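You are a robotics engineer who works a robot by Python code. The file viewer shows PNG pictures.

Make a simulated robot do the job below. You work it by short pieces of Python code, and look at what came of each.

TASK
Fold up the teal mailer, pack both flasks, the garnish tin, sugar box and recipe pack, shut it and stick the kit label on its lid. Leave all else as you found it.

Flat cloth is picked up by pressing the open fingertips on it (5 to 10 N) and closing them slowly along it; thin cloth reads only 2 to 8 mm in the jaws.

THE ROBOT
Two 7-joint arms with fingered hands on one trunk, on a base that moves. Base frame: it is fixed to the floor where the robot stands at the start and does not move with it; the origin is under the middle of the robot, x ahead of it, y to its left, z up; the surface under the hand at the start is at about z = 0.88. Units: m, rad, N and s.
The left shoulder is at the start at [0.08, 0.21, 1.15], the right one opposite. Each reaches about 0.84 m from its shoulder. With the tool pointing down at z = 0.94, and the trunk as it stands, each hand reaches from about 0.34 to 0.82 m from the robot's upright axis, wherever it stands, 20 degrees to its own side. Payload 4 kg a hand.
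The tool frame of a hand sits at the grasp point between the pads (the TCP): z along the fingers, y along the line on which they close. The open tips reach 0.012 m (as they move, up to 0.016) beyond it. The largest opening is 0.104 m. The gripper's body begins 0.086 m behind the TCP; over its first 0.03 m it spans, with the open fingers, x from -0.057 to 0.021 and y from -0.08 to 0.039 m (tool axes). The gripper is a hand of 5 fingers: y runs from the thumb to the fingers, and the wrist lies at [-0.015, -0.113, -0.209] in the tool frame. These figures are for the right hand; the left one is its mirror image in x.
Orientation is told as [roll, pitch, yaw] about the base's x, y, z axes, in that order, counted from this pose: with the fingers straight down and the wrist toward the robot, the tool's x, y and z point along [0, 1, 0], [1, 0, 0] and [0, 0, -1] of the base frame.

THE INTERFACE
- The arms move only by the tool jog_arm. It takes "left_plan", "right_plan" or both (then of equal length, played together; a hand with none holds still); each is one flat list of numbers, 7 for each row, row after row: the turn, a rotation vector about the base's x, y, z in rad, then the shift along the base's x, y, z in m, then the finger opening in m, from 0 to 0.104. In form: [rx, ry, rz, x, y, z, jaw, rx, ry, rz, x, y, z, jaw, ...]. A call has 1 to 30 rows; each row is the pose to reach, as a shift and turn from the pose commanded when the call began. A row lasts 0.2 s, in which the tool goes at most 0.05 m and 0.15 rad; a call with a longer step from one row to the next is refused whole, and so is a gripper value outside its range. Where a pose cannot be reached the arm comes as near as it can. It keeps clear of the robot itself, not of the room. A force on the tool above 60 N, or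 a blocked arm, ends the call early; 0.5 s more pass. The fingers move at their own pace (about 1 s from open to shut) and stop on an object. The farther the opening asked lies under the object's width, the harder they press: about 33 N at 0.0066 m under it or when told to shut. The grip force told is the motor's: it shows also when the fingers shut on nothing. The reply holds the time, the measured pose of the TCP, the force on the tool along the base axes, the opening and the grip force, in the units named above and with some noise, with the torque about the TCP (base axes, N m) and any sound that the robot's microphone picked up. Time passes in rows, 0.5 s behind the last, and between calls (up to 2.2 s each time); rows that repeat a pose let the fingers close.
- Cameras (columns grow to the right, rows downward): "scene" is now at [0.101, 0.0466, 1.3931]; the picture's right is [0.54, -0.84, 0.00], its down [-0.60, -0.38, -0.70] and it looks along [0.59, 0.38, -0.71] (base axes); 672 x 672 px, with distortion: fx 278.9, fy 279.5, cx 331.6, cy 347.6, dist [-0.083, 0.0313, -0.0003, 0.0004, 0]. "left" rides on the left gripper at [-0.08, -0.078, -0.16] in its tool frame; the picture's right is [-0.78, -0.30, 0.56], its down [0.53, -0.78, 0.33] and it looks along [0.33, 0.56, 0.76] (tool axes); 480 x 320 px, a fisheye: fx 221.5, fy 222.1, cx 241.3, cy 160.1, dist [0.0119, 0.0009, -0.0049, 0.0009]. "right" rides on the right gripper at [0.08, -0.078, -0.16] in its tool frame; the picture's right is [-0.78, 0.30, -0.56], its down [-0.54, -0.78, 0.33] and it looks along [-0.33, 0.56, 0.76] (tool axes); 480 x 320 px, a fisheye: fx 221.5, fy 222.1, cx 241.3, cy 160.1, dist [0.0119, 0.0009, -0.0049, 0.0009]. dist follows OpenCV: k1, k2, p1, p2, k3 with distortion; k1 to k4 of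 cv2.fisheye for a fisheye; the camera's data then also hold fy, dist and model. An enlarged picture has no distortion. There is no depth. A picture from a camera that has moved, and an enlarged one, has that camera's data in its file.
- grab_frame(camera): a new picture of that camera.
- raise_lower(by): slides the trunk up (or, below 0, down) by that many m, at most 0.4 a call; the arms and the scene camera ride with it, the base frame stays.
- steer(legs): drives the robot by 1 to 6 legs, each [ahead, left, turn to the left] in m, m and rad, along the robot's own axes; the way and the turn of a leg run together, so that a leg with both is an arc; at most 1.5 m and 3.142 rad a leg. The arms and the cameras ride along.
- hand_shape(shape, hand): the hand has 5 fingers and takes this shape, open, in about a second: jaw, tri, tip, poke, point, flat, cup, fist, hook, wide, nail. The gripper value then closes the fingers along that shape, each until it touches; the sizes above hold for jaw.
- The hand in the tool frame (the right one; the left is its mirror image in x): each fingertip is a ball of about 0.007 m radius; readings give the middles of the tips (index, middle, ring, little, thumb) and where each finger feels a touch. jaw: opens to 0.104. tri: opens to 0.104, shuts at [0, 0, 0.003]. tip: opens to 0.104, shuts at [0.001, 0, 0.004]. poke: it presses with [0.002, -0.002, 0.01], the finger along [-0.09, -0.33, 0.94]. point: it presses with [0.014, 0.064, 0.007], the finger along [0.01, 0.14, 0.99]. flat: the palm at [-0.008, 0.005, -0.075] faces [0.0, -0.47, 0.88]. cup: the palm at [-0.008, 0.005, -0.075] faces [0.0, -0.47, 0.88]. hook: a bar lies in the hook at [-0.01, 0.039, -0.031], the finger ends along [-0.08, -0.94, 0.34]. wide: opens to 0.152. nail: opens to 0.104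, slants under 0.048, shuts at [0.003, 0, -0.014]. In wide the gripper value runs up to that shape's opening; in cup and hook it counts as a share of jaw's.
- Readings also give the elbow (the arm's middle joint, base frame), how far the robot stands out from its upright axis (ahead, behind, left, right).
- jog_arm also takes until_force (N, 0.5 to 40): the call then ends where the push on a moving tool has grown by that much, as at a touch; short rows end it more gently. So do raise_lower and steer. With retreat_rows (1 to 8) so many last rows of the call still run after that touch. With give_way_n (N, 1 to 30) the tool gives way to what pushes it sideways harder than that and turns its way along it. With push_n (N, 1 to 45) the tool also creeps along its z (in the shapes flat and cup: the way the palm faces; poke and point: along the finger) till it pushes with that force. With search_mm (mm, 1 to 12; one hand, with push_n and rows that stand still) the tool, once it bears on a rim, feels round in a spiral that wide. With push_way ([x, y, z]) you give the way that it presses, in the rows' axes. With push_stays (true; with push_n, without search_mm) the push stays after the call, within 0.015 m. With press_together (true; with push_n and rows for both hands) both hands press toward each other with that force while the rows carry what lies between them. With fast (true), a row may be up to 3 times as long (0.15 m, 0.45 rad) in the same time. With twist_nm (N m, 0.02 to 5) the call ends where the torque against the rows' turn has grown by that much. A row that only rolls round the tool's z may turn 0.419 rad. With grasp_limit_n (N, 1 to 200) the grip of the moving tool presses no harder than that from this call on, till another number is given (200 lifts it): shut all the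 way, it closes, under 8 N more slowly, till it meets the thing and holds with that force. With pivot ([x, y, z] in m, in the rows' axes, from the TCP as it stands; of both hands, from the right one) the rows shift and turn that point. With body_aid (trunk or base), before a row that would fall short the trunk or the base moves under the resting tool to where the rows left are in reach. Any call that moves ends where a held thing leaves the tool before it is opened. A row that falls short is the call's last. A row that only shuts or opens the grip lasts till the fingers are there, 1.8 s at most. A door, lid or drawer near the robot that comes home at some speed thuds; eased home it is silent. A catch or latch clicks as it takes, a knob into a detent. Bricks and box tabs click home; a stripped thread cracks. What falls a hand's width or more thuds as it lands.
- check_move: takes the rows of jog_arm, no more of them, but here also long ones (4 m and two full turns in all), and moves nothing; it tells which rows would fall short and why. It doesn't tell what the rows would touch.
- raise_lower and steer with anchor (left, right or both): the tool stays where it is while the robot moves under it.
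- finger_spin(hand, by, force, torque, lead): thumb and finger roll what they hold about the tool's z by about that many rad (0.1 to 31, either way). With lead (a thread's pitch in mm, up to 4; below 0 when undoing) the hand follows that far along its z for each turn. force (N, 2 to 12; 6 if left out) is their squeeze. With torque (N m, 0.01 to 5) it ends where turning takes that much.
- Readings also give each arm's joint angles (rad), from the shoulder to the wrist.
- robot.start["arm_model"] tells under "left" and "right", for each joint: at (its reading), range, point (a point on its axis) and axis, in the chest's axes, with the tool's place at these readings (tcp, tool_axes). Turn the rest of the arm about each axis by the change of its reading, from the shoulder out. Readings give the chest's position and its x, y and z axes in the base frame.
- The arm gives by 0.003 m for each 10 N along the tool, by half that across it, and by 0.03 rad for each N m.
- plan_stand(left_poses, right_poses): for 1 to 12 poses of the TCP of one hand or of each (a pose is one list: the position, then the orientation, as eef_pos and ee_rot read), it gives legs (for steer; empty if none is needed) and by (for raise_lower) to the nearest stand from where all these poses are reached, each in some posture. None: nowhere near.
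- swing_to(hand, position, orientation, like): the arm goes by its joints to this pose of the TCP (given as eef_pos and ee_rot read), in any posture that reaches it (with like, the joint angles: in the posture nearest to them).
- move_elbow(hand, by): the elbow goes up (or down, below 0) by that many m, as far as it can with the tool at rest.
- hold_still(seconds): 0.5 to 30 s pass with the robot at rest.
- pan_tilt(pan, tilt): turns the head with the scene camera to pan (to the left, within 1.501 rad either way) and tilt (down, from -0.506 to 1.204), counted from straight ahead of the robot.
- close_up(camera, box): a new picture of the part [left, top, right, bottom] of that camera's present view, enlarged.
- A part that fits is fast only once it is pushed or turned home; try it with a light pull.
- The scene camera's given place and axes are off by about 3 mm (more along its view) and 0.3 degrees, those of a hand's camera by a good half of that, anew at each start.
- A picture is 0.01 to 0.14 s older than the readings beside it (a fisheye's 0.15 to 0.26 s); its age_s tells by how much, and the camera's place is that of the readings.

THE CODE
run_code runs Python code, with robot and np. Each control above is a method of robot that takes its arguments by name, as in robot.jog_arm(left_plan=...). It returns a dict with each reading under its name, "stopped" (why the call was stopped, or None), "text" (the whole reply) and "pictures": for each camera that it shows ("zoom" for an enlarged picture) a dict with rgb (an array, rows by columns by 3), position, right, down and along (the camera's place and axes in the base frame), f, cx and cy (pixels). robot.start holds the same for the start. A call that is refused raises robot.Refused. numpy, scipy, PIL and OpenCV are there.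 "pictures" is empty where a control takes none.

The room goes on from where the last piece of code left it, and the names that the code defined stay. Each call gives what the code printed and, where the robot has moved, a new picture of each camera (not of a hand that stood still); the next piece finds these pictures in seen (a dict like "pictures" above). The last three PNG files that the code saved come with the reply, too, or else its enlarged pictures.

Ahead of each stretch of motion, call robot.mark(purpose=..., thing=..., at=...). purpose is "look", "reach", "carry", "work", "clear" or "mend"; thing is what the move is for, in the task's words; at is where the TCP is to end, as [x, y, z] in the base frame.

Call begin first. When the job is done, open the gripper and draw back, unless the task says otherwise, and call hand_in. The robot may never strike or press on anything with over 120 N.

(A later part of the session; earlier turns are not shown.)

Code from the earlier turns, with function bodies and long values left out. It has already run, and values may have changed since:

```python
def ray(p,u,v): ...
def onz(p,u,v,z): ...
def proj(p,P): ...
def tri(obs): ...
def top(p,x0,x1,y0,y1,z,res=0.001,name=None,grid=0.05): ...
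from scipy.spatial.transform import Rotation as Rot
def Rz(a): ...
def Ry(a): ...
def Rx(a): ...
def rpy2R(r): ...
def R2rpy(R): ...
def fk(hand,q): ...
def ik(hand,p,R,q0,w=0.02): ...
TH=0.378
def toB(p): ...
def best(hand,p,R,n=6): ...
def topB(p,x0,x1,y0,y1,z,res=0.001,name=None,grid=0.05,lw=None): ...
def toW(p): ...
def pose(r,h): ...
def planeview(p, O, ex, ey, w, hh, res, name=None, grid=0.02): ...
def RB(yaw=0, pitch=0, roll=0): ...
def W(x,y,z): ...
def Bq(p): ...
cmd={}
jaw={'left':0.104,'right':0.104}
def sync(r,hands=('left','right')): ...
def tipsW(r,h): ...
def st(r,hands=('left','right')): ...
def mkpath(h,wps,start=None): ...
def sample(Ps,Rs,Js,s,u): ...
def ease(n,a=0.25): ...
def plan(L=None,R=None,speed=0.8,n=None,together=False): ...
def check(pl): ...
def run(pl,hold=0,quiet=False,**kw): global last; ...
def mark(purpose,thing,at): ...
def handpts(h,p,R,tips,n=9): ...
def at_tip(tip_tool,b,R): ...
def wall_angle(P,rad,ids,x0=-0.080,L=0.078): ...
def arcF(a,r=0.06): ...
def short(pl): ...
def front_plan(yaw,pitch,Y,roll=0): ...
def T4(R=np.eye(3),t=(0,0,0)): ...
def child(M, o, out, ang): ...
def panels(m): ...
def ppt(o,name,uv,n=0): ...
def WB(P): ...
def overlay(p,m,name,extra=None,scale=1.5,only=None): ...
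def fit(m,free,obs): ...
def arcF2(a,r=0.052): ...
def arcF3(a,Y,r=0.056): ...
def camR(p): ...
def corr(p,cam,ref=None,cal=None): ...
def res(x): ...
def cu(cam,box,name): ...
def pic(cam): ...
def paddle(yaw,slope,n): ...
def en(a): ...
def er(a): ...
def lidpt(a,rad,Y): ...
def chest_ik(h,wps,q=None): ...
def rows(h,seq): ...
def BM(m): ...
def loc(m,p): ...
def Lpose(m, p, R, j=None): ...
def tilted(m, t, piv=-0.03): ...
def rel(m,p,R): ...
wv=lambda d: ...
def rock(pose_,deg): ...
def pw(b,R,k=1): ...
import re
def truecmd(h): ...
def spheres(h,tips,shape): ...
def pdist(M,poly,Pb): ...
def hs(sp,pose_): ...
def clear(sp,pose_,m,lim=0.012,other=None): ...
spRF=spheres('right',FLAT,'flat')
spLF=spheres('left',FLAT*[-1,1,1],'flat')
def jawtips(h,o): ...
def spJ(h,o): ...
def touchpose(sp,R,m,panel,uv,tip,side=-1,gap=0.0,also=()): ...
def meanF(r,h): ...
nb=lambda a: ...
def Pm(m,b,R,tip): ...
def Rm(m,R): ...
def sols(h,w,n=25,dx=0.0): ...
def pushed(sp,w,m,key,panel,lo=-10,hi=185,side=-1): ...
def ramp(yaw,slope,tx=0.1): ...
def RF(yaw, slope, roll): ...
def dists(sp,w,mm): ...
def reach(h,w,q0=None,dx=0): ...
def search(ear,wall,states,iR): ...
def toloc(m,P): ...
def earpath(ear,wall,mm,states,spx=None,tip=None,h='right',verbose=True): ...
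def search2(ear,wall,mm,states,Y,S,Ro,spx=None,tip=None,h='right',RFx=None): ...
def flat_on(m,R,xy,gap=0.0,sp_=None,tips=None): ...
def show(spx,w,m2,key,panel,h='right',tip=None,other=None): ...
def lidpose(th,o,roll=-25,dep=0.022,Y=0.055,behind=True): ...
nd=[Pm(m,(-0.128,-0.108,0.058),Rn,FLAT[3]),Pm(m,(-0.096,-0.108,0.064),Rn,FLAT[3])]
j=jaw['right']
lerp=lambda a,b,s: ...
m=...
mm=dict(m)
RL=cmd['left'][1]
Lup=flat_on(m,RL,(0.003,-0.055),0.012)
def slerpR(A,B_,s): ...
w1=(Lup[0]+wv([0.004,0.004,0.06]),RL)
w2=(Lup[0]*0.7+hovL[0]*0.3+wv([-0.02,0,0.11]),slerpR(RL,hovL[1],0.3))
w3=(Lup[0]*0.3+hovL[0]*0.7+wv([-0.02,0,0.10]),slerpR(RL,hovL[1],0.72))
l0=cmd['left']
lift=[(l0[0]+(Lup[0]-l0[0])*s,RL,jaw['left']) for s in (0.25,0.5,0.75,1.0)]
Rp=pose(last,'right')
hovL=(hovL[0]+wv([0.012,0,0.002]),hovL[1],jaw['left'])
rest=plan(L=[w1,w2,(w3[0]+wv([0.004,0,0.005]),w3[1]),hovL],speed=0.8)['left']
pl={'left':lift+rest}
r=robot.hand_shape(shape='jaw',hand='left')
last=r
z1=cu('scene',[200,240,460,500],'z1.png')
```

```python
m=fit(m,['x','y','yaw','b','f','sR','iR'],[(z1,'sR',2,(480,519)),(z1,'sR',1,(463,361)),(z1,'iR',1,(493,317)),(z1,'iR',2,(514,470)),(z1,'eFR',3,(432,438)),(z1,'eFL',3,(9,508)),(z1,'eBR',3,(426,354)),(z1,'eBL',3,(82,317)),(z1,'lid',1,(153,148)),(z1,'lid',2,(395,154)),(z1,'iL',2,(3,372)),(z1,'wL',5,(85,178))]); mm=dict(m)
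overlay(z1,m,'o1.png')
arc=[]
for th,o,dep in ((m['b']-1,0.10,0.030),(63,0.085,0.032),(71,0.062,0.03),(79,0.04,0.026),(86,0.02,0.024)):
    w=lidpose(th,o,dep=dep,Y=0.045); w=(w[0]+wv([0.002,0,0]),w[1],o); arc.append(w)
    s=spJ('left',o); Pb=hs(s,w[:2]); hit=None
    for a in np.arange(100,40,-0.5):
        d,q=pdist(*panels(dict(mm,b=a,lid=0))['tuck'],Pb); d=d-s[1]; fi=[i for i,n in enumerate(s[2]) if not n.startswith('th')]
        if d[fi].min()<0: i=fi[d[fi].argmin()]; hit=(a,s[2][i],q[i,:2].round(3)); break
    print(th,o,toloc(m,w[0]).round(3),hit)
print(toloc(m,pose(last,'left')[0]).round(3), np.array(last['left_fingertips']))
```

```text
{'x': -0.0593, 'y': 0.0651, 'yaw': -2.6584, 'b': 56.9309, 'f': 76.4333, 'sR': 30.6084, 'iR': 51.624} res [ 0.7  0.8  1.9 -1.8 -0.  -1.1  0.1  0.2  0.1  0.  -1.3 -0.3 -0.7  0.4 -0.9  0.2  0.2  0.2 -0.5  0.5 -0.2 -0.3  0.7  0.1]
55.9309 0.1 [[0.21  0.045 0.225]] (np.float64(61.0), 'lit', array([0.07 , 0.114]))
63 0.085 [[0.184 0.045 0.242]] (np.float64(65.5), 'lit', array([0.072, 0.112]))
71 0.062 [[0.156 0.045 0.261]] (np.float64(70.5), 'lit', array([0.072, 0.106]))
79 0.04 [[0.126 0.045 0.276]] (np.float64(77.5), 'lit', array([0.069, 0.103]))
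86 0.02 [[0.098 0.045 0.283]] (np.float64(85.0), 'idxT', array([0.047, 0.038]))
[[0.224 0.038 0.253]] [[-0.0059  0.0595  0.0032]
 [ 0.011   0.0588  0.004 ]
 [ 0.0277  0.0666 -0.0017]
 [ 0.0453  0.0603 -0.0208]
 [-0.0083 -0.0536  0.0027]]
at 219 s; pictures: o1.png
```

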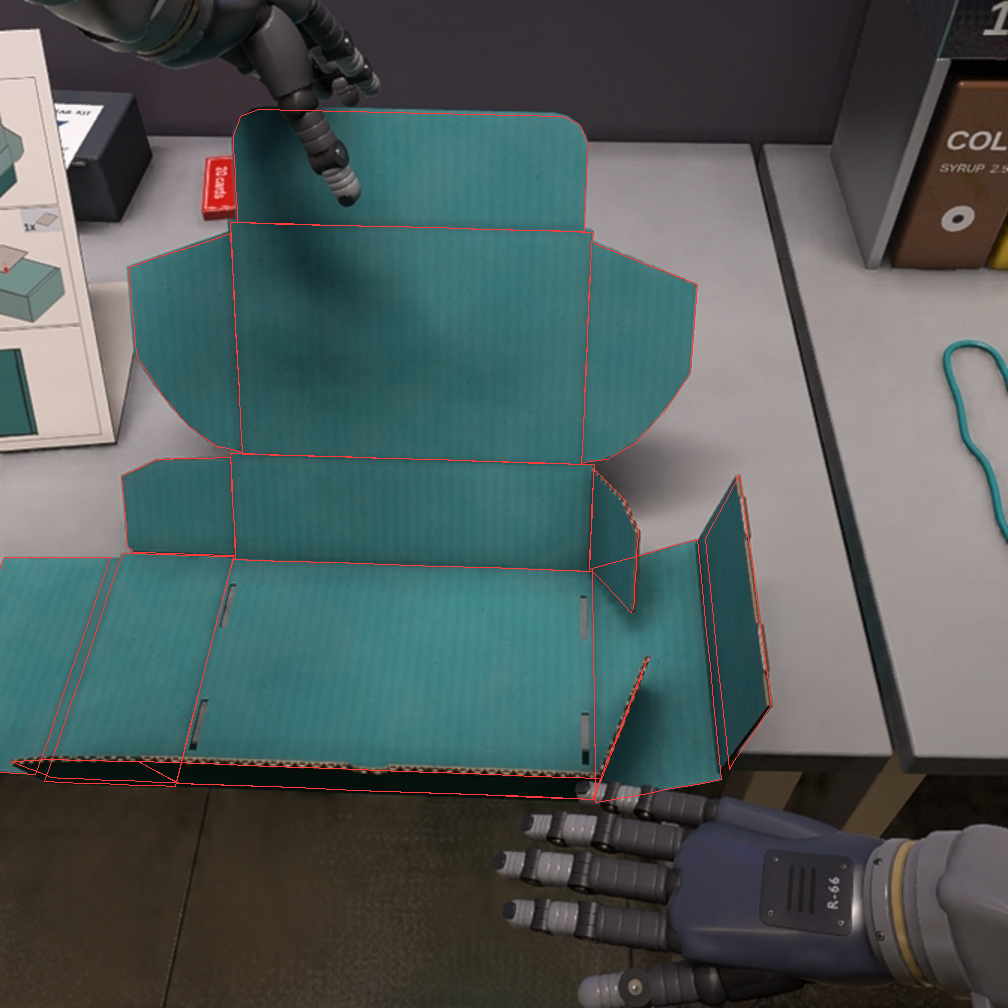

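```python
arc=[]
for th,o,dep in ((m['b']-2,0.10,0.026),(63,0.085,0.032),(71,0.062,0.03),(79,0.04,0.027),(86,0.02,0.025)):
    w=lidpose(th,o,dep=dep,Y=0.02); arc.append((w[0]+wv([0.002,0,0]),w[1],o))
wfin=lidpose(87.5,0.0,dep=0.025,Y=0.02,behind=False)
mark('work','teal mailer',wfin[0])
pl=plan(L=arc,speed=0.5); pl['left']+=[(wfin[0],wfin[1],0.008),wfin,wfin]; print(short(pl))
r=run(pl); print(np.array(r['left_fingertips']))
z1=cu('scene',[200,240,460,500],'z1.png'); overlay(z1,dict(m,b=86),'o1.png')
```

```text
13 rows: every row is in reach
left B [0.0388 0.0832 0.2854] roll,-pitch,yaw [-24.9  -0.2  -3. ] F [0.  0.1 0. ] T [-0.02 -0.01  0.05] open 0.0029 grip 32.8 q [ 0.84  1.74 -1.42  1.74  1.46 -0.98  1.11]
  > left_mean force: [0.23, 0.32, 0.17]
  > left_touch: [[-0.0084, 0.0076, 0.0048], [0.0108, 0.0042, 0.0029], -, -, [-0.0017, 0.0032, 0.0012]]
  > right_mean force: [-0.07, -0.08, -0.11]
  > left joints allow a turn about the tool's z of: [2.443, 0.0]
[[-0.0078  0.011   0.0034]
 [ 0.0116  0.0089  0.0024]
 [ 0.0268  0.0123 -0.0015]
 [ 0.0424  0.0075 -0.0117]
 [-0.0012 -0.0012  0.0013]]
at 223 s; pictures: scene, left, z1.png, o1.png
```

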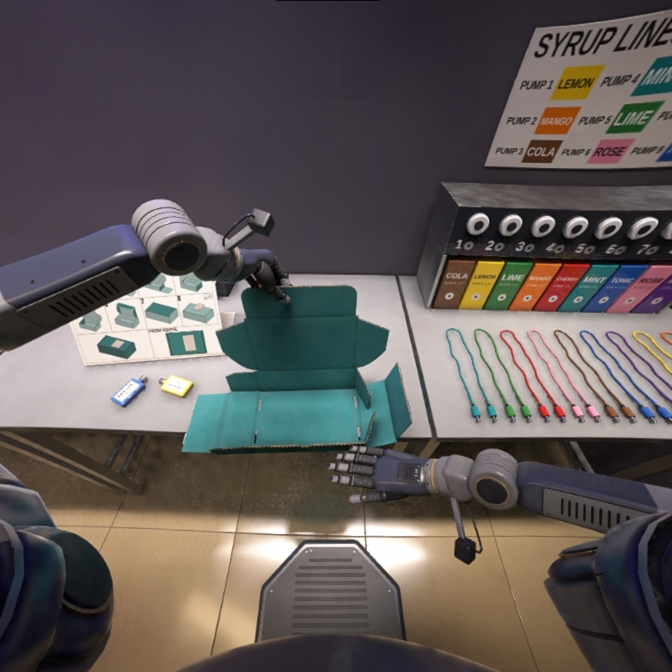

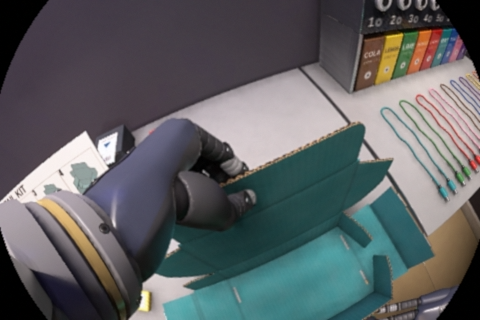

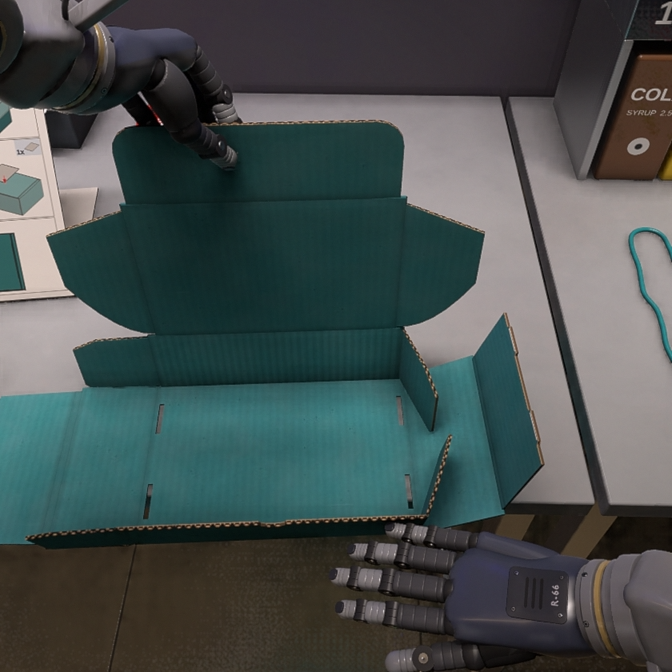

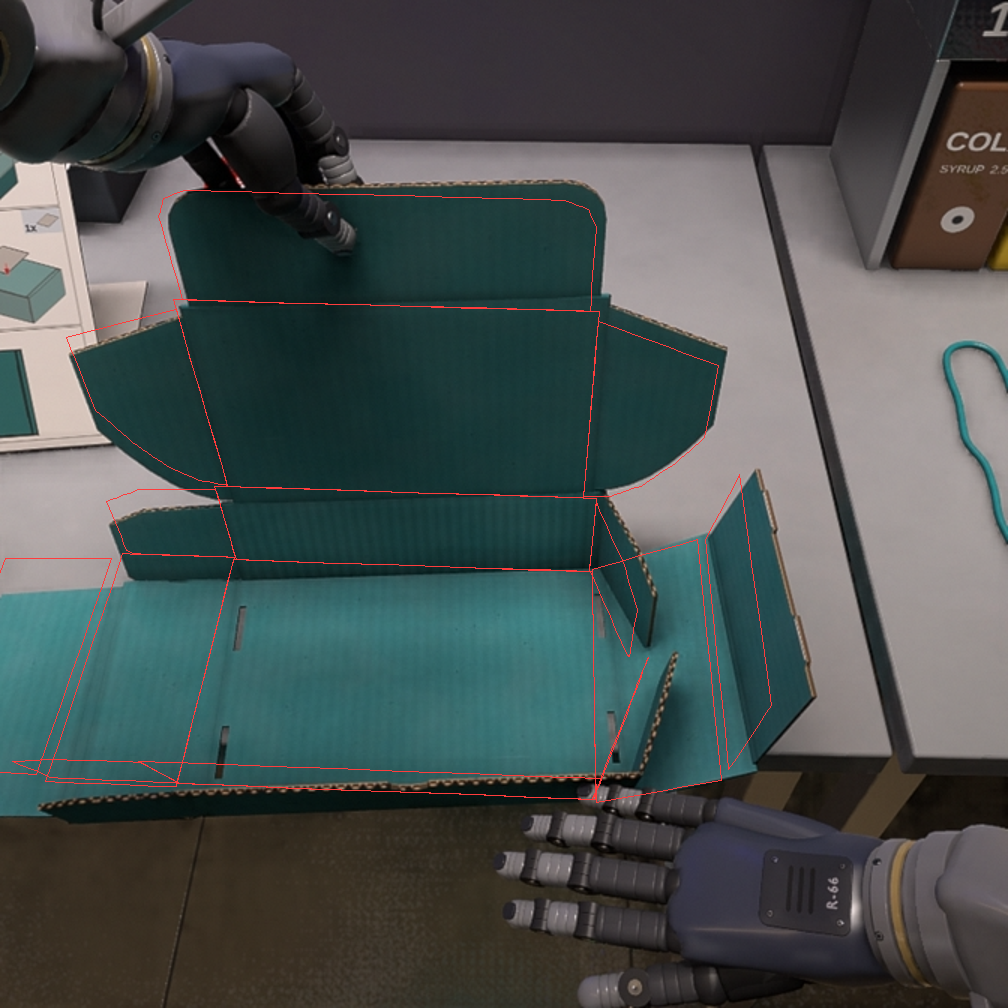

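```python
m=fit(dict(m,b=83,yaw=2),['x','y','yaw','b','f','lid','tuck','eFR','eBR'],[(z1,'sR',2,(503,514)),(z1,'sR',1,(473,357)),(z1,'iR',1,(504,313)),(z1,'iR',2,(543,464)),(z1,'eFR',3,(449,436)),(z1,'eFL',3,(27,537)),(z1,'eBR',3,(437,396)),(z1,'eBL',3,(74,348)),(z1,'lid',1,(119,205)),(z1,'lid',2,(406,197)),(z1,'wL',5,(47,235)),(z1,'sL',1,(47,548)),(z1,'tuck',4,(381,121))]); mm=dict(m)
overlay(z1,m,'o1.png'); print(toloc(m,tipsW(last,'left')).round(3)); print(clear(spRF,pose(last,'right'),m,0.02))
```

```text
{'x': -0.0696, 'y': 0.0506, 'yaw': 1.6814, 'b': 80.0882, 'f': 77.3165, 'lid': 4.7787, 'tuck': -4.3176, 'eFR': 69.0156, 'eBR': 72.9626} res [ 1.1  0.6 -0.5 -1.2 -2.5 -1.6 -4.2 -0.5  0.1 -0.4 -1.5 -0.1 -0.2 -0.7  0.1  2.2  3.9  0.1  0.6  1.4  2.1  0.5 -1.7  1.6  2.3 -0.4]
[[0.12  0.02  0.283]
 [0.119 0.038 0.275]
 [0.124 0.053 0.273]
 [0.12  0.072 0.275]
 [0.108 0.028 0.282]]
f:litT -3 eFR:lit 7
at 223 s; pictures: o1.png
```

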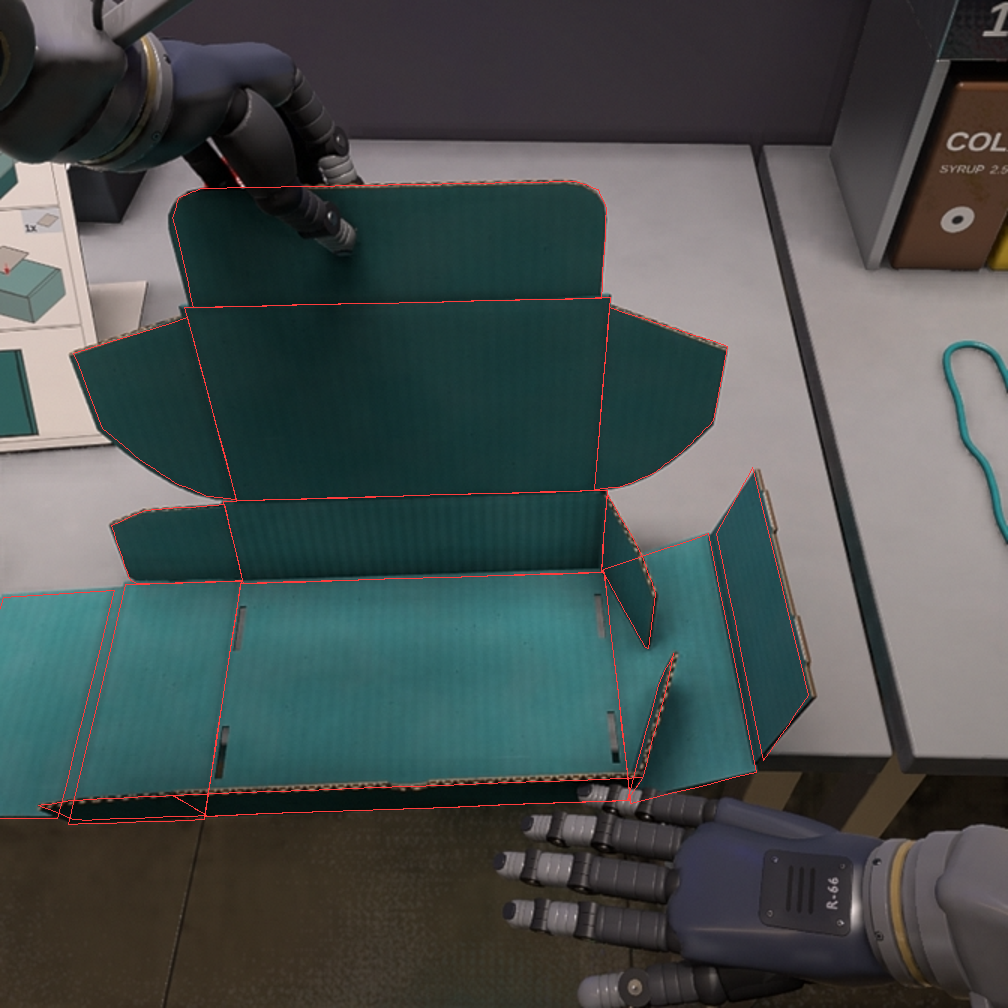

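```python
p0,RLj=cmd['left']; dx=wv(BM(m)[:3,:3]@np.array([-0.023,0,0]))
rowsL=[(p0+dx*s,RLj,0.0) for s in (0,0,0.15,0.4,0.7,0.92,1,1)]
r=run({'left':rowsL},push_n=12,push_way=[0,0,-1],push_stays=True)
print(toloc(m,tipsW(last,'left')).round(3))
z1=cu('scene',[200,240,460,500],'z1.png'); overlay(z1,dict(m,b=86,lid=2,tuck=0),'o1.png')
```

```text
left B [0.0158 0.0823 0.2831] roll,-pitch,yaw [-25.2  -0.9  -3. ] F [ 1.   0.  13.7] T [-0.05 -0.15 -0.02] open 0.0046 grip 33.1 q [ 0.89  1.74 -1.4   1.84  1.42 -0.98  1.17]
  > left_still pressing with: 12
  > left_touch: [[-0.0071, 0.0062, 0.0029], [0.0091, 0.0053, 0.0027], [0.0265, 0.0041, -0.0019], [0.0409, 0.0035, -0.0128], [-0.0012, 0.0038, 0.001]]
  > left joints allow a turn about the tool's z of: [2.793, 0.0]
[[0.096 0.022 0.28 ]
 [0.097 0.034 0.273]
 [0.098 0.054 0.271]
 [0.097 0.072 0.273]
 [0.084 0.027 0.28 ]]
at 225 s; pictures: scene, left, z1.png, o1.png
```

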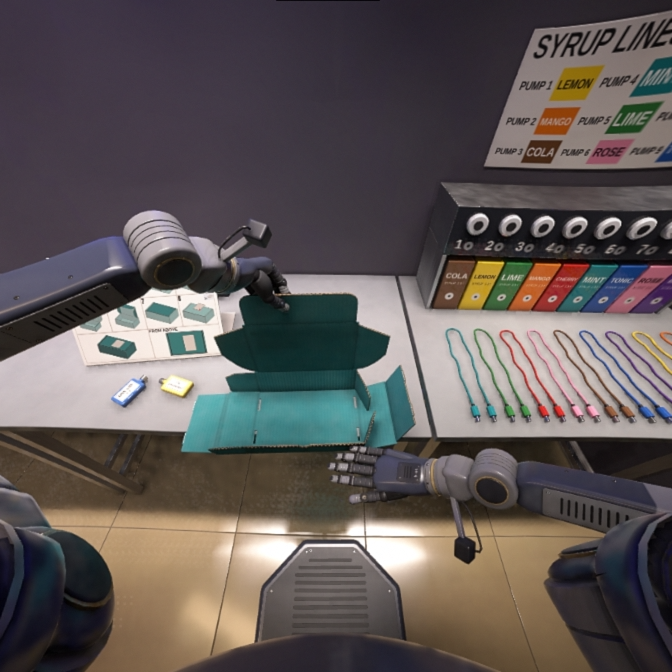

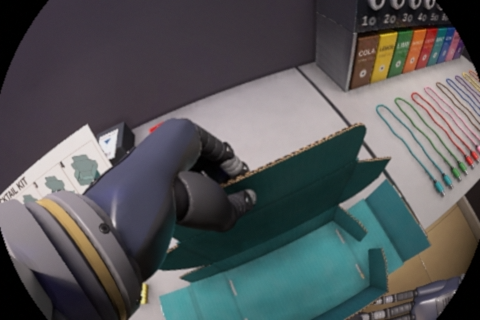

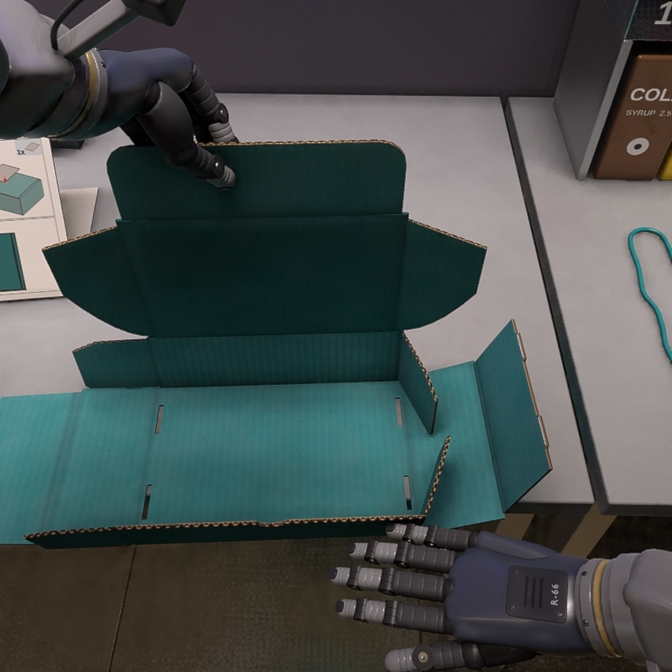

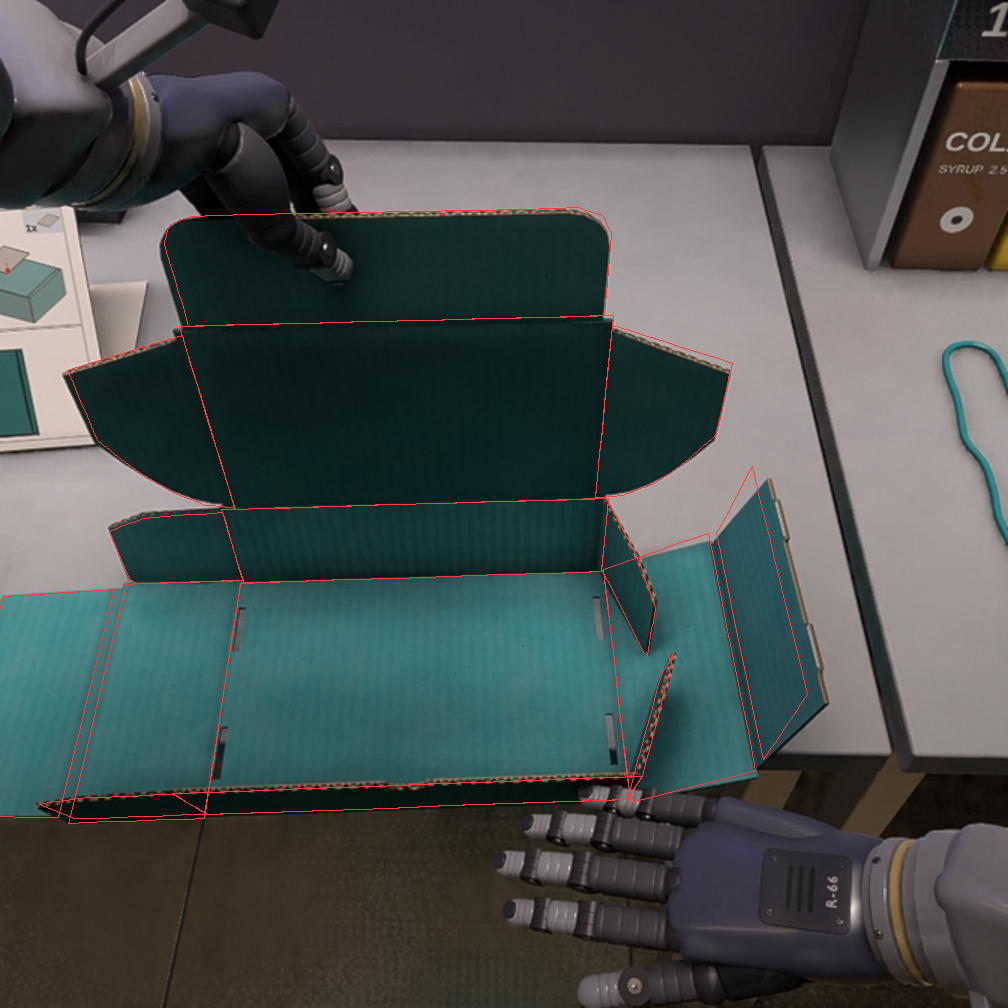

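```python
m=fit(dict(m,b=85,sR=27,iR=47),['x','y','yaw','b','f','lid','tuck','sR','iR'],[(z1,'sR',2,(503,516)),(z1,'sR',1,(474,361)),(z1,'iR',1,(513,320)),(z1,'iR',2,(552,469)),(z1,'eFR',3,(449,436)),(z1,'eFL',3,(25,536)),(z1,'eBR',3,(437,400)),(z1,'eBL',3,(73,350)),(z1,'lid',1,(117,220)),(z1,'lid',2,(408,213)),(z1,'wL',5,(42,248)),(z1,'sL',1,(46,547)),(z1,'tuck',4,(383,141))]); mm=dict(m)
def jawpose(m,side,thumb,phi,o,X=0.0,yawoff=0,h=None):
    # side -1: right wall with the right hand; thumb=(|Y|,z) of the thumb tip in the mailer frame
    h=h or ('right' if side<0 else 'left')
    R=Rz(TH)@BM(m)[:3,:3]@Rz(-TH)@RB(-side*(90+yawoff),phi,0)
    return (WB(loc(m,[X,side*thumb[0],thumb[1]]))-R@jawtips(h,o)[4],R,o)
def settle(w,m,state,side='R',h='right',rest=(27,47)):
    s=spJ(h,w[2]); Pb=hs(s,w[:2]); best=None
    def ev(a,i):
        o=panels(dict(m,**{'s'+side:a,'i'+side:i})); out=[]
        for k in ('s'+side,'i'+side):
            d,q=pdist(*o[k],Pb); d=d-s[1]; j=d.argmin(); out.append((d[j],s[2][j],q[j]))
        return out
    from scipy.optimize import minimize
    E=lambda x:1e-3*(2*(x[0]-rest[0])**2+(x[1]-rest[1])**2)+2e6*sum(min(t[0],0)**2 for t in ev(*x))
    r=minimize(E,state,method='Nelder-Mead',options=dict(initial_simplex=np.array([state,state+[2,0],state+[0,2]]),xatol=0.2,fatol=0.01))
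    c=ev(*r.x); return r.x,' '.join('%s %s %.0f u=%.3f n=%.3f;'%(k,t[1],t[0]*1000,t[2][0],t[2][2]) for k,t in zip('si',c) if t[0]<0.012)
def simjaw(wps,m,side='R',h='right',sub=3,rest=(27,47),state=None,other=None):
    state=np.array(state or rest,float)
    for a,b in zip(wps[:-1],wps[1:]):
        for t in np.arange(1,sub+1)/sub:
            w=(a[0]+(b[0]-a[0])*t,slerpR(a[1],b[1],t),a[2]+(b[2]-a[2])*t); state,txt=settle(w,m,state,side,h,rest)
        m2=dict(m,**{'s'+side:state[0],'i'+side:state[1],'eF'+side:max(m['eF'+side],state[0]),'eB'+side:max(m['eB'+side],state[0])})
        c=' '.join(x for x in re.findall(r'\S+ -?\d+',clear(spJ(h,w[2]),w[:2],m2,0.012,other)) if not x.startswith(('s'+side,'i'+side)))
        print(state.round(0),txt,'|',c,'| wrist',Bq(w[0]+w[1]@[0,-0.113,-0.209]).round(2),reach(h,w)[0])
import re
J=lambda Y,z,phi,o,X=0.0:jawpose(m,-1,(Y,z),phi,o,X)
wp=[J(0.275,0.045,56,0.104),J(0.235,0.02,57,0.104),J(0.205,0.014,57,0.104),J(0.19,0.024,57,0.104),J(0.175,0.042,56,0.104),J(0.157,0.056,54,0.104),J(0.140,0.063,52,0.1)]
simjaw(wp,m,rest=(m['sR'],m['iR']))
```

```text
{'x': -0.0678, 'y': 0.0521, 'yaw': 1.5613, 'b': 83.7079, 'f': 74.878, 'lid': 7.2476, 'tuck': -3.7408, 'sR': 21.406, 'iR': 53.5343} res [ 2.6  1.3  0.5 -0.5  0.5 -1.3 -0.2 -0.5 -1.2 -0.7 -0.9  0.6 -2.  -0.2 -0.3  0.7  0.2  0.1 -0.5  0.5  1.  -0.2 -1.6 -0.7  1.6 -0.2]
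[21. 54.]  |  | wrist [-0.06 -0.39  0.09] True
[21. 54.] s th 2 u=0.084 n=-0.010; i th 1 u=-0.006 n=-0.009; | TABLE:thT 10 | wrist [-0.06 -0.36  0.09] True
[33. 47.] s th -1 u=0.081 n=-0.008; i palm -1 u=0.088 n=-0.005; |  | wrist [-0.06 -0.34  0.1 ] True
[51. 29.] s th -1 u=0.079 n=-0.009; i palm -1 u=0.088 n=-0.005; |  | wrist [-0.06 -0.33  0.12] True
[71. 54.] s thT -0 u=0.063 n=-0.008; i idx 5 u=0.089 n=-0.004; | eBR:thT 8 | wrist [-0.06 -0.31  0.14] True
[88. 53.] s thT -0 u=0.063 n=-0.008; i midT 10 u=0.088 n=-0.012; | eBR:thT 7 | wrist [-0.06 -0.29  0.15] True
at 225 s; pictures: none, as the robot has not moved
```

```python
def scoop(m,a,u,phi,o=0.104,X=-0.03,i=53,yawoff=0,side=-1,gap=0.0,verbose=True):
    S='R' if side<0 else 'L'; h='right' if side<0 else 'left'
    m2=dict(m,**{'s'+S:a,'i'+S:i}); P=panels(m2); s=spJ(h,o); th=np.array([n.startswith('th') and not n.startswith('then') for n in s[2]])
    ar=np.radians(a)
    for n in np.arange(0.05,0.0,-0.0005):
        Y=0.1275+u*np.cos(ar)+n*np.sin(ar); z=u*np.sin(ar)-n*np.cos(ar)
        w=jawpose(m,side,(Y,z),phi,o,X,yawoff); Pb=hs(s,w[:2])
        ds=pdist(*P['s'+S],Pb)[0]-s[1]; di=pdist(*P['i'+S],Pb)[0]-s[1]
        if min(ds[th].min(),di[th].min())<=gap: break
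    j=np.where(~th)[0][di[~th].argmin()]
    if verbose: print('a',a,'u',u,'phi',phi,'tip Y %.3f z %.3f n %.3f'%(Y,z,n),'inner to',s[2][j],'%.0f'%(di[j]*1000),'| wrist',Bq(w[0]+w[1]@[0,-0.113,-0.209]).round(3),reach(h,w)[0],[x for x in re.findall(r'\S+ -?\d+',clear(s,w[:2],m2,0.015)) if x.startswith('TAB')])
    return w
for phi in (58,66,72):
    for a in (22,35,50): scoop(m,a,0.075,phi,X=-0.055,yawoff=-8)
```

```text
a 22 u 0.075 phi 58 tip Y 0.202 z 0.015 n 0.014 inner to palm 5 | wrist [-0.14  -0.357  0.085] True ['TABLE:thT 11']
a 35 u 0.075 phi 58 tip Y 0.196 z 0.033 n 0.012 inner to lit 6 | wrist [-0.141 -0.351  0.103] True []
a 50 u 0.075 phi 58 tip Y 0.183 z 0.051 n 0.010 inner to lit 10 | wrist [-0.141 -0.338  0.121] True []
a 22 u 0.075 phi 66 tip Y 0.202 z 0.017 n 0.012 inner to lit 6 | wrist [-0.141 -0.364  0.057] True ['TABLE:wrist 5']
a 35 u 0.075 phi 66 tip Y 0.195 z 0.034 n 0.010 inner to lit 9 | wrist [-0.142 -0.357  0.075] True []
a 50 u 0.075 phi 66 tip Y 0.183 z 0.051 n 0.010 inner to idx 13 | wrist [-0.142 -0.346  0.091] True []
a 22 u 0.075 phi 72 tip Y 0.201 z 0.017 n 0.011 inner to lit 8 | wrist [-0.142 -0.366  0.035] True ['TABLE:wrist -16']
a 35 u 0.075 phi 72 tip Y 0.195 z 0.035 n 0.010 inner to idx 11 | wrist [-0.142 -0.36   0.053] True ['TABLE:wrist 1']
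a 50 u 0.075 phi 72 tip Y 0.183 z 0.051 n 0.010 inner to idx 14 | wrist [-0.142 -0.348  0.069] True []
at 225 s; pictures: none, as the robot has not moved
```

```python
hov=jawpose(m,-1,(0.288,0.058),61,0.104,-0.035,-6); j=jaw['right']; p0,R0r=cmd['right']
fx=wv([1,0,0])
pre=[(p0+fx*s,R0r,j) for s in (0.006,0.010,0.007,0.002,-0.004)]
cmd['right']=pre[-1][:2]
wa=(p0+wv([-0.012,-0.06,0.025]),slerpR(R0r,hov[1],0.3)); wb=(p0*0.35+hov[0]*0.65+wv([-0.03,-0.03,0.005]),slerpR(R0r,hov[1],0.72))
rest=plan(R=[wa,wb,(hov[0],hov[1],j)],speed=0.75)['right']; cmd['right']=(p0,R0r)
pl={'right':pre+rest}; print(short(pl)); print([clear(spRF,w,m,0.012) for w in rest]); print(clear(spJ('right',0.104),hov[:2],m,0.04))
chest_ik('right',[wa,wb,hov])
```

```text
15 rows: every row is in reach
['f:litT 4 eFR:lit 10', '', '', '', '', '', '', '', '', '']

[ 1.84  1.21 -2.32  1.98  2.24 -0.81 -1.83] 0.0 0.0 elbow [-0.52 -0.48  0.29] wrist [-0.28 -0.35  0.17]
[ 1.65  1.06 -2.    1.53  2.6  -1.32 -1.96] 0.0 0.0 elbow [-0.47 -0.48  0.25] wrist [-0.19 -0.43  0.14]
[ 1.29  0.99 -1.78  1.12  2.82 -1.57 -1.98] 0.0 0.0 elbow [-0.38 -0.46  0.23] wrist [-0.1  -0.45  0.12]
at 225 s; pictures: scene
```

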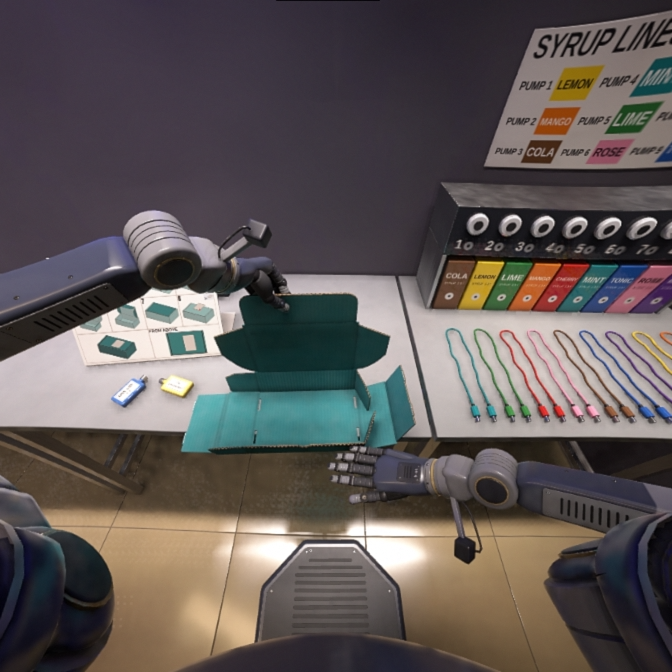

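```python
mark('reach','teal mailer',hov[0])
r=run(pl)
r=robot.hand_shape(shape='jaw',hand='right'); last=r; jaw['right']=0.104; st(r)
z1=cu('scene',[200,240,460,500],'z1.png'); overlay(z1,m,'o1.png')
zr=cu('right',[140,0,400,260],None); overlay(zr,m,'o2.png',scale=2)
```

```text
right B [-0.094  -0.2111  0.1151] roll,-pitch,yaw [ -0.1 -61.2  85.8] F [-0.   1.  -0.8] T [-0.01  0.02  0.07] open 0.0001 grip 0.0 q [ 1.32  0.83 -1.53  1.13  2.56 -1.65 -1.83]
  > left_still pressing with: 12
  > left_touch: [[-0.0046, 0.0058, 0.0032], [0.0122, 0.0053, 0.0032], [0.0267, 0.0034, -0.0024], -, [0.0007, 0.0031, 0.0002]]
  > right joints allow a turn about the tool's z of: [2.094, -1.222]
left B [0.0148 0.0809 0.2847] roll,-pitch,yaw [-25.1  -0.9  -3.2] F [ 0.5  0.5 11.4] T [-0.02 -0.13 -0.05] open 0.0044 grip 32.9 q [ 0.89  1.74 -1.4   1.84  1.43 -0.99  1.16]
right B [-0.0939 -0.2107  0.1151] roll,-pitch,yaw [ -0.1 -61.1  85.8] F [ 0.2 -0.4 -0.1] T [-0.01  0.01 -0.01] open 0.0987 grip 0.0 q [ 1.32  0.83 -1.53  1.13  2.56 -1.65 -1.83]
  > left_still pressing with: 12
  > left_touch: [[-0.0049, 0.0059, 0.0028], [0.0127, 0.0047, 0.0031], [0.027, 0.0035, -0.0016], -, [0.0, 0.0035, 0.0011]]
at 230 s; pictures: scene, right, z1.png, o1.png, o2.png
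```

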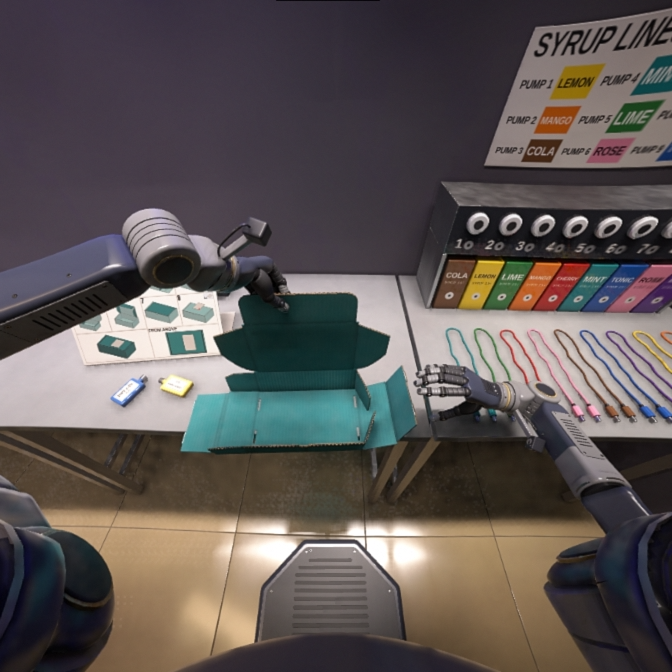

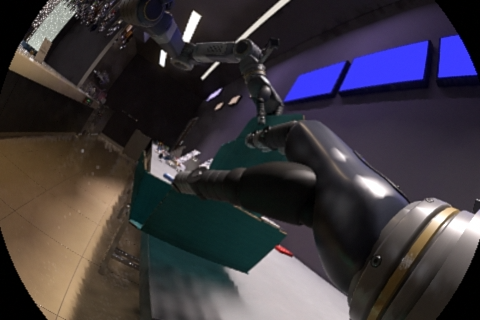

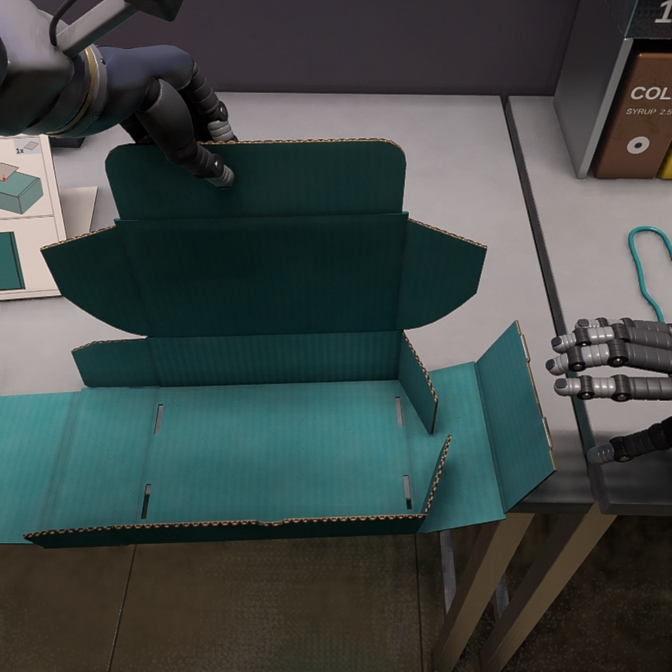

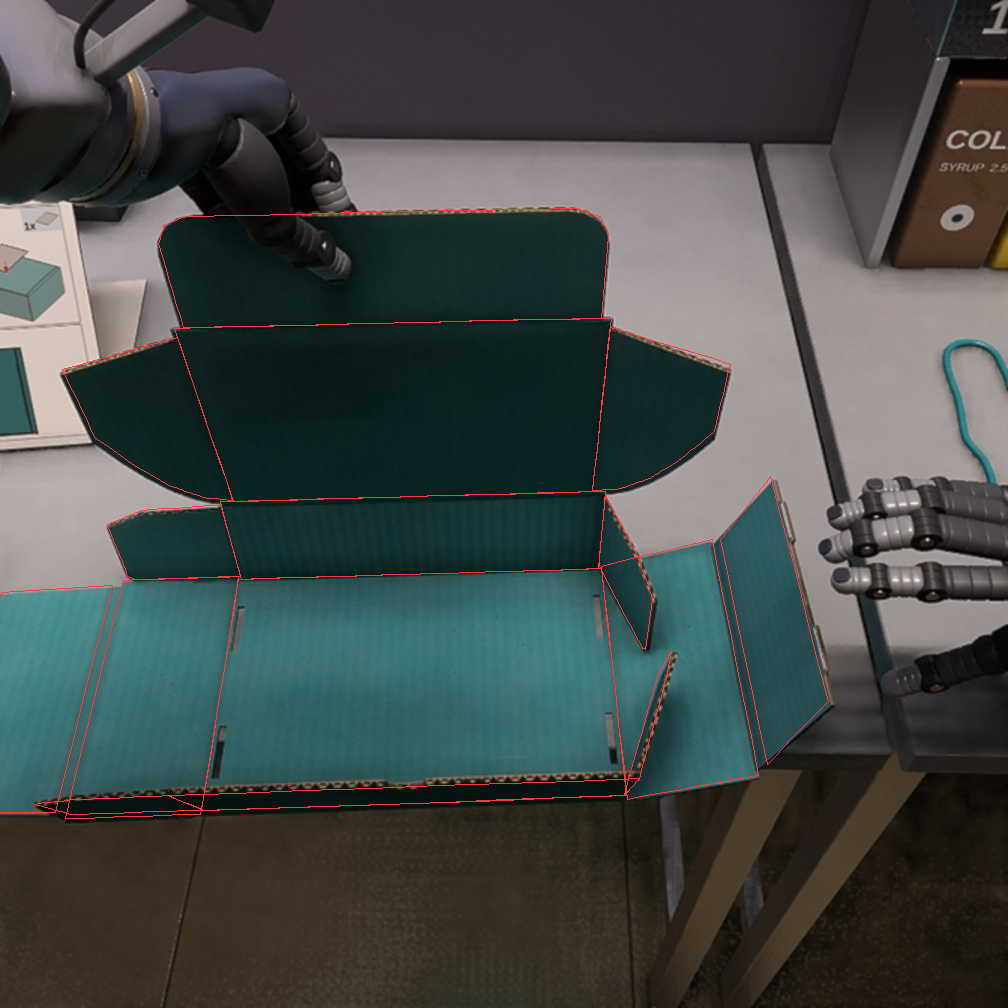

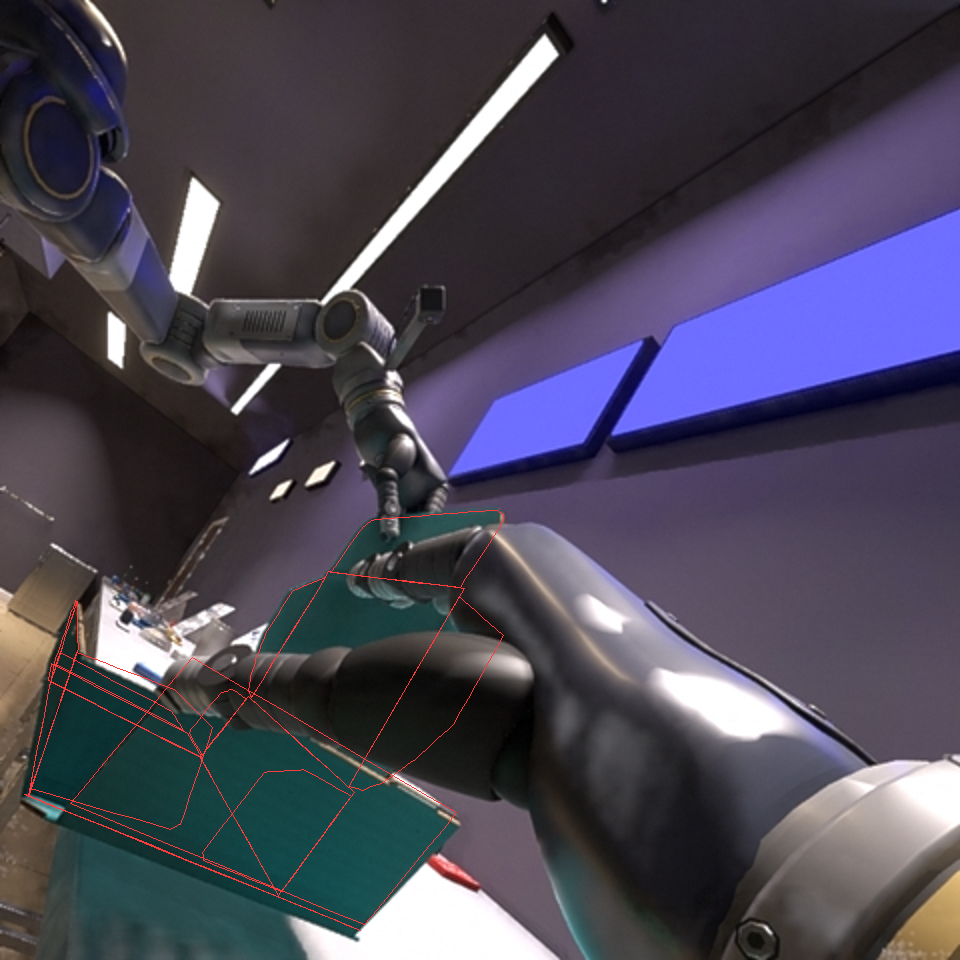

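```python
m.update(iR=52,f=76)
A=[jawpose(m,-1,(0.252,0.038),61,0.104,-0.035,-6),jawpose(m,-1,(0.224,0.019),61,0.104,-0.035,-6),
   scoop(m,21,0.074,61,X=-0.035,yawoff=-6),scoop(m,35,0.073,61,X=-0.032,yawoff=-5),scoop(m,50,0.071,60,X=-0.025,yawoff=-4),scoop(m,70,0.067,57,X=-0.012,yawoff=-2),scoop(m,88,0.063,54,X=-0.004)]
simjaw([hov]+A,m,rest=(21.4,52))
pl=plan(R=A,speed=0.33); print(short(pl))
mark('work','teal mailer',A[-1][0])
```

```text
a 21 u 0.074 phi 61 tip Y 0.202 z 0.013 n 0.014 inner to palm 5 | wrist [-0.114 -0.36   0.072] True ['TABLE:thT 9']
a 35 u 0.073 phi 61 tip Y 0.194 z 0.032 n 0.012 inner to lit 5 | wrist [-0.107 -0.353  0.091] True []
a 50 u 0.071 phi 60 tip Y 0.181 z 0.048 n 0.010 inner to lit 8 | wrist [-0.097 -0.338  0.111] True []
a 70 u 0.067 phi 57 tip Y 0.159 z 0.060 n 0.009 inner to idx 10 | wrist [-0.077 -0.313  0.133] True []
a 88 u 0.063 phi 54 tip Y 0.140 z 0.063 n 0.010 inner to midT 15 | wrist [-0.062 -0.289  0.147] True []
[21. 52.]  |  | wrist [-0.11 -0.41  0.1 ] True
[21. 52.]  |  | wrist [-0.11 -0.38  0.08] True
[21. 52.] s th 1 u=0.081 n=-0.010; i th 0 u=-0.000 n=-0.011; | TABLE:thT 9 | wrist [-0.11 -0.36  0.07] True
[35. 52.] s th -0 u=0.081 n=-0.009; i th 2 u=-0.008 n=-0.008; |  | wrist [-0.11 -0.35  0.09] True
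[50. 52.] s th -0 u=0.079 n=-0.009; i th 4 u=-0.011 n=-0.008; |  | wrist [-0.1  -0.34  0.11] True
[70. 52.] s thT -0 u=0.067 n=-0.008; i idx 9 u=0.091 n=-0.009; | eFR:thT 4 | wrist [-0.08 -0.31  0.13] True
[88. 52.] s thT -0 u=0.063 n=-0.008; | eFR:thT 9 eBR:thT 10 | wrist [-0.06 -0.29  0.15] True
15 rows: every row is in reach
at 230 s; pictures: scene
```

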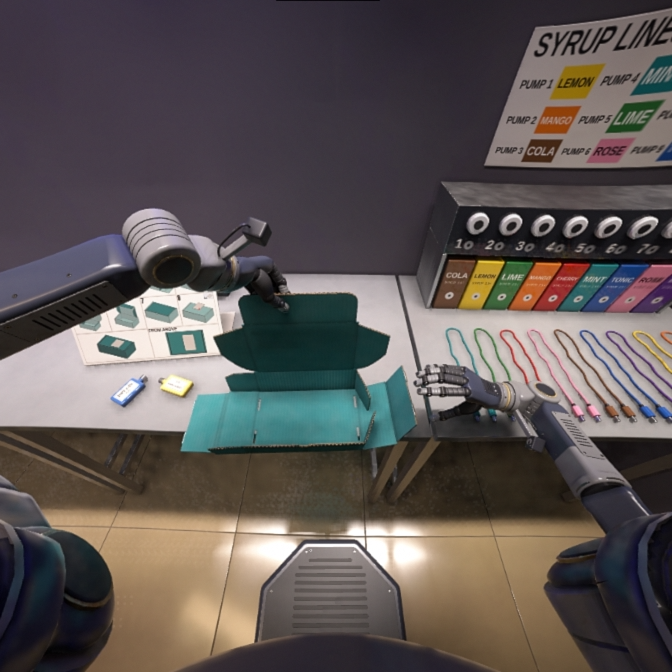

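```python
pl=plan(R=A[:3],speed=0.4); sv=cmd['right']; cmd['right']=A[2][:2]; p2=plan(R=A[3:5],speed=0.28); cmd['right']=sv
pl['right']+=p2['right']
r=run(pl); print(toloc(m,tipsW(r,'right')).round(3))
z1=cu('scene',[200,240,460,500],'z1.png'); overlay(z1,dict(m,sR=50),'o1.png')
```

```text
right B [-0.0872 -0.1014  0.1032] roll,-pitch,yaw [  0.5 -59.8  87.2] F [-0.3 -0.3 -1.1] T [-0.02  0.02 -0.01] open 0.0979 grip 0.0 q [ 1.2   0.67 -1.51  1.28  2.41 -1.42 -1.78]
  > left_still pressing with: 12
  > left_touch: [[-0.0036, 0.0063, 0.0032], [0.0121, 0.005, 0.0037], [0.0266, 0.0024, -0.0026], -, [0.0009, 0.0029, 0.001]]
  > right_touch: [-, -, -, -, [0.0008, -0.0531, 0.0026]]
  > right joints allow a turn about the tool's z of: [2.094, -1.571]
[[-0.028 -0.121  0.15 ]
 [-0.01  -0.121  0.15 ]
 [ 0.005 -0.125  0.152]
 [ 0.02  -0.144  0.158]
 [-0.026 -0.182  0.048]]
at 233 s; pictures: scene, right, z1.png, o1.png
```

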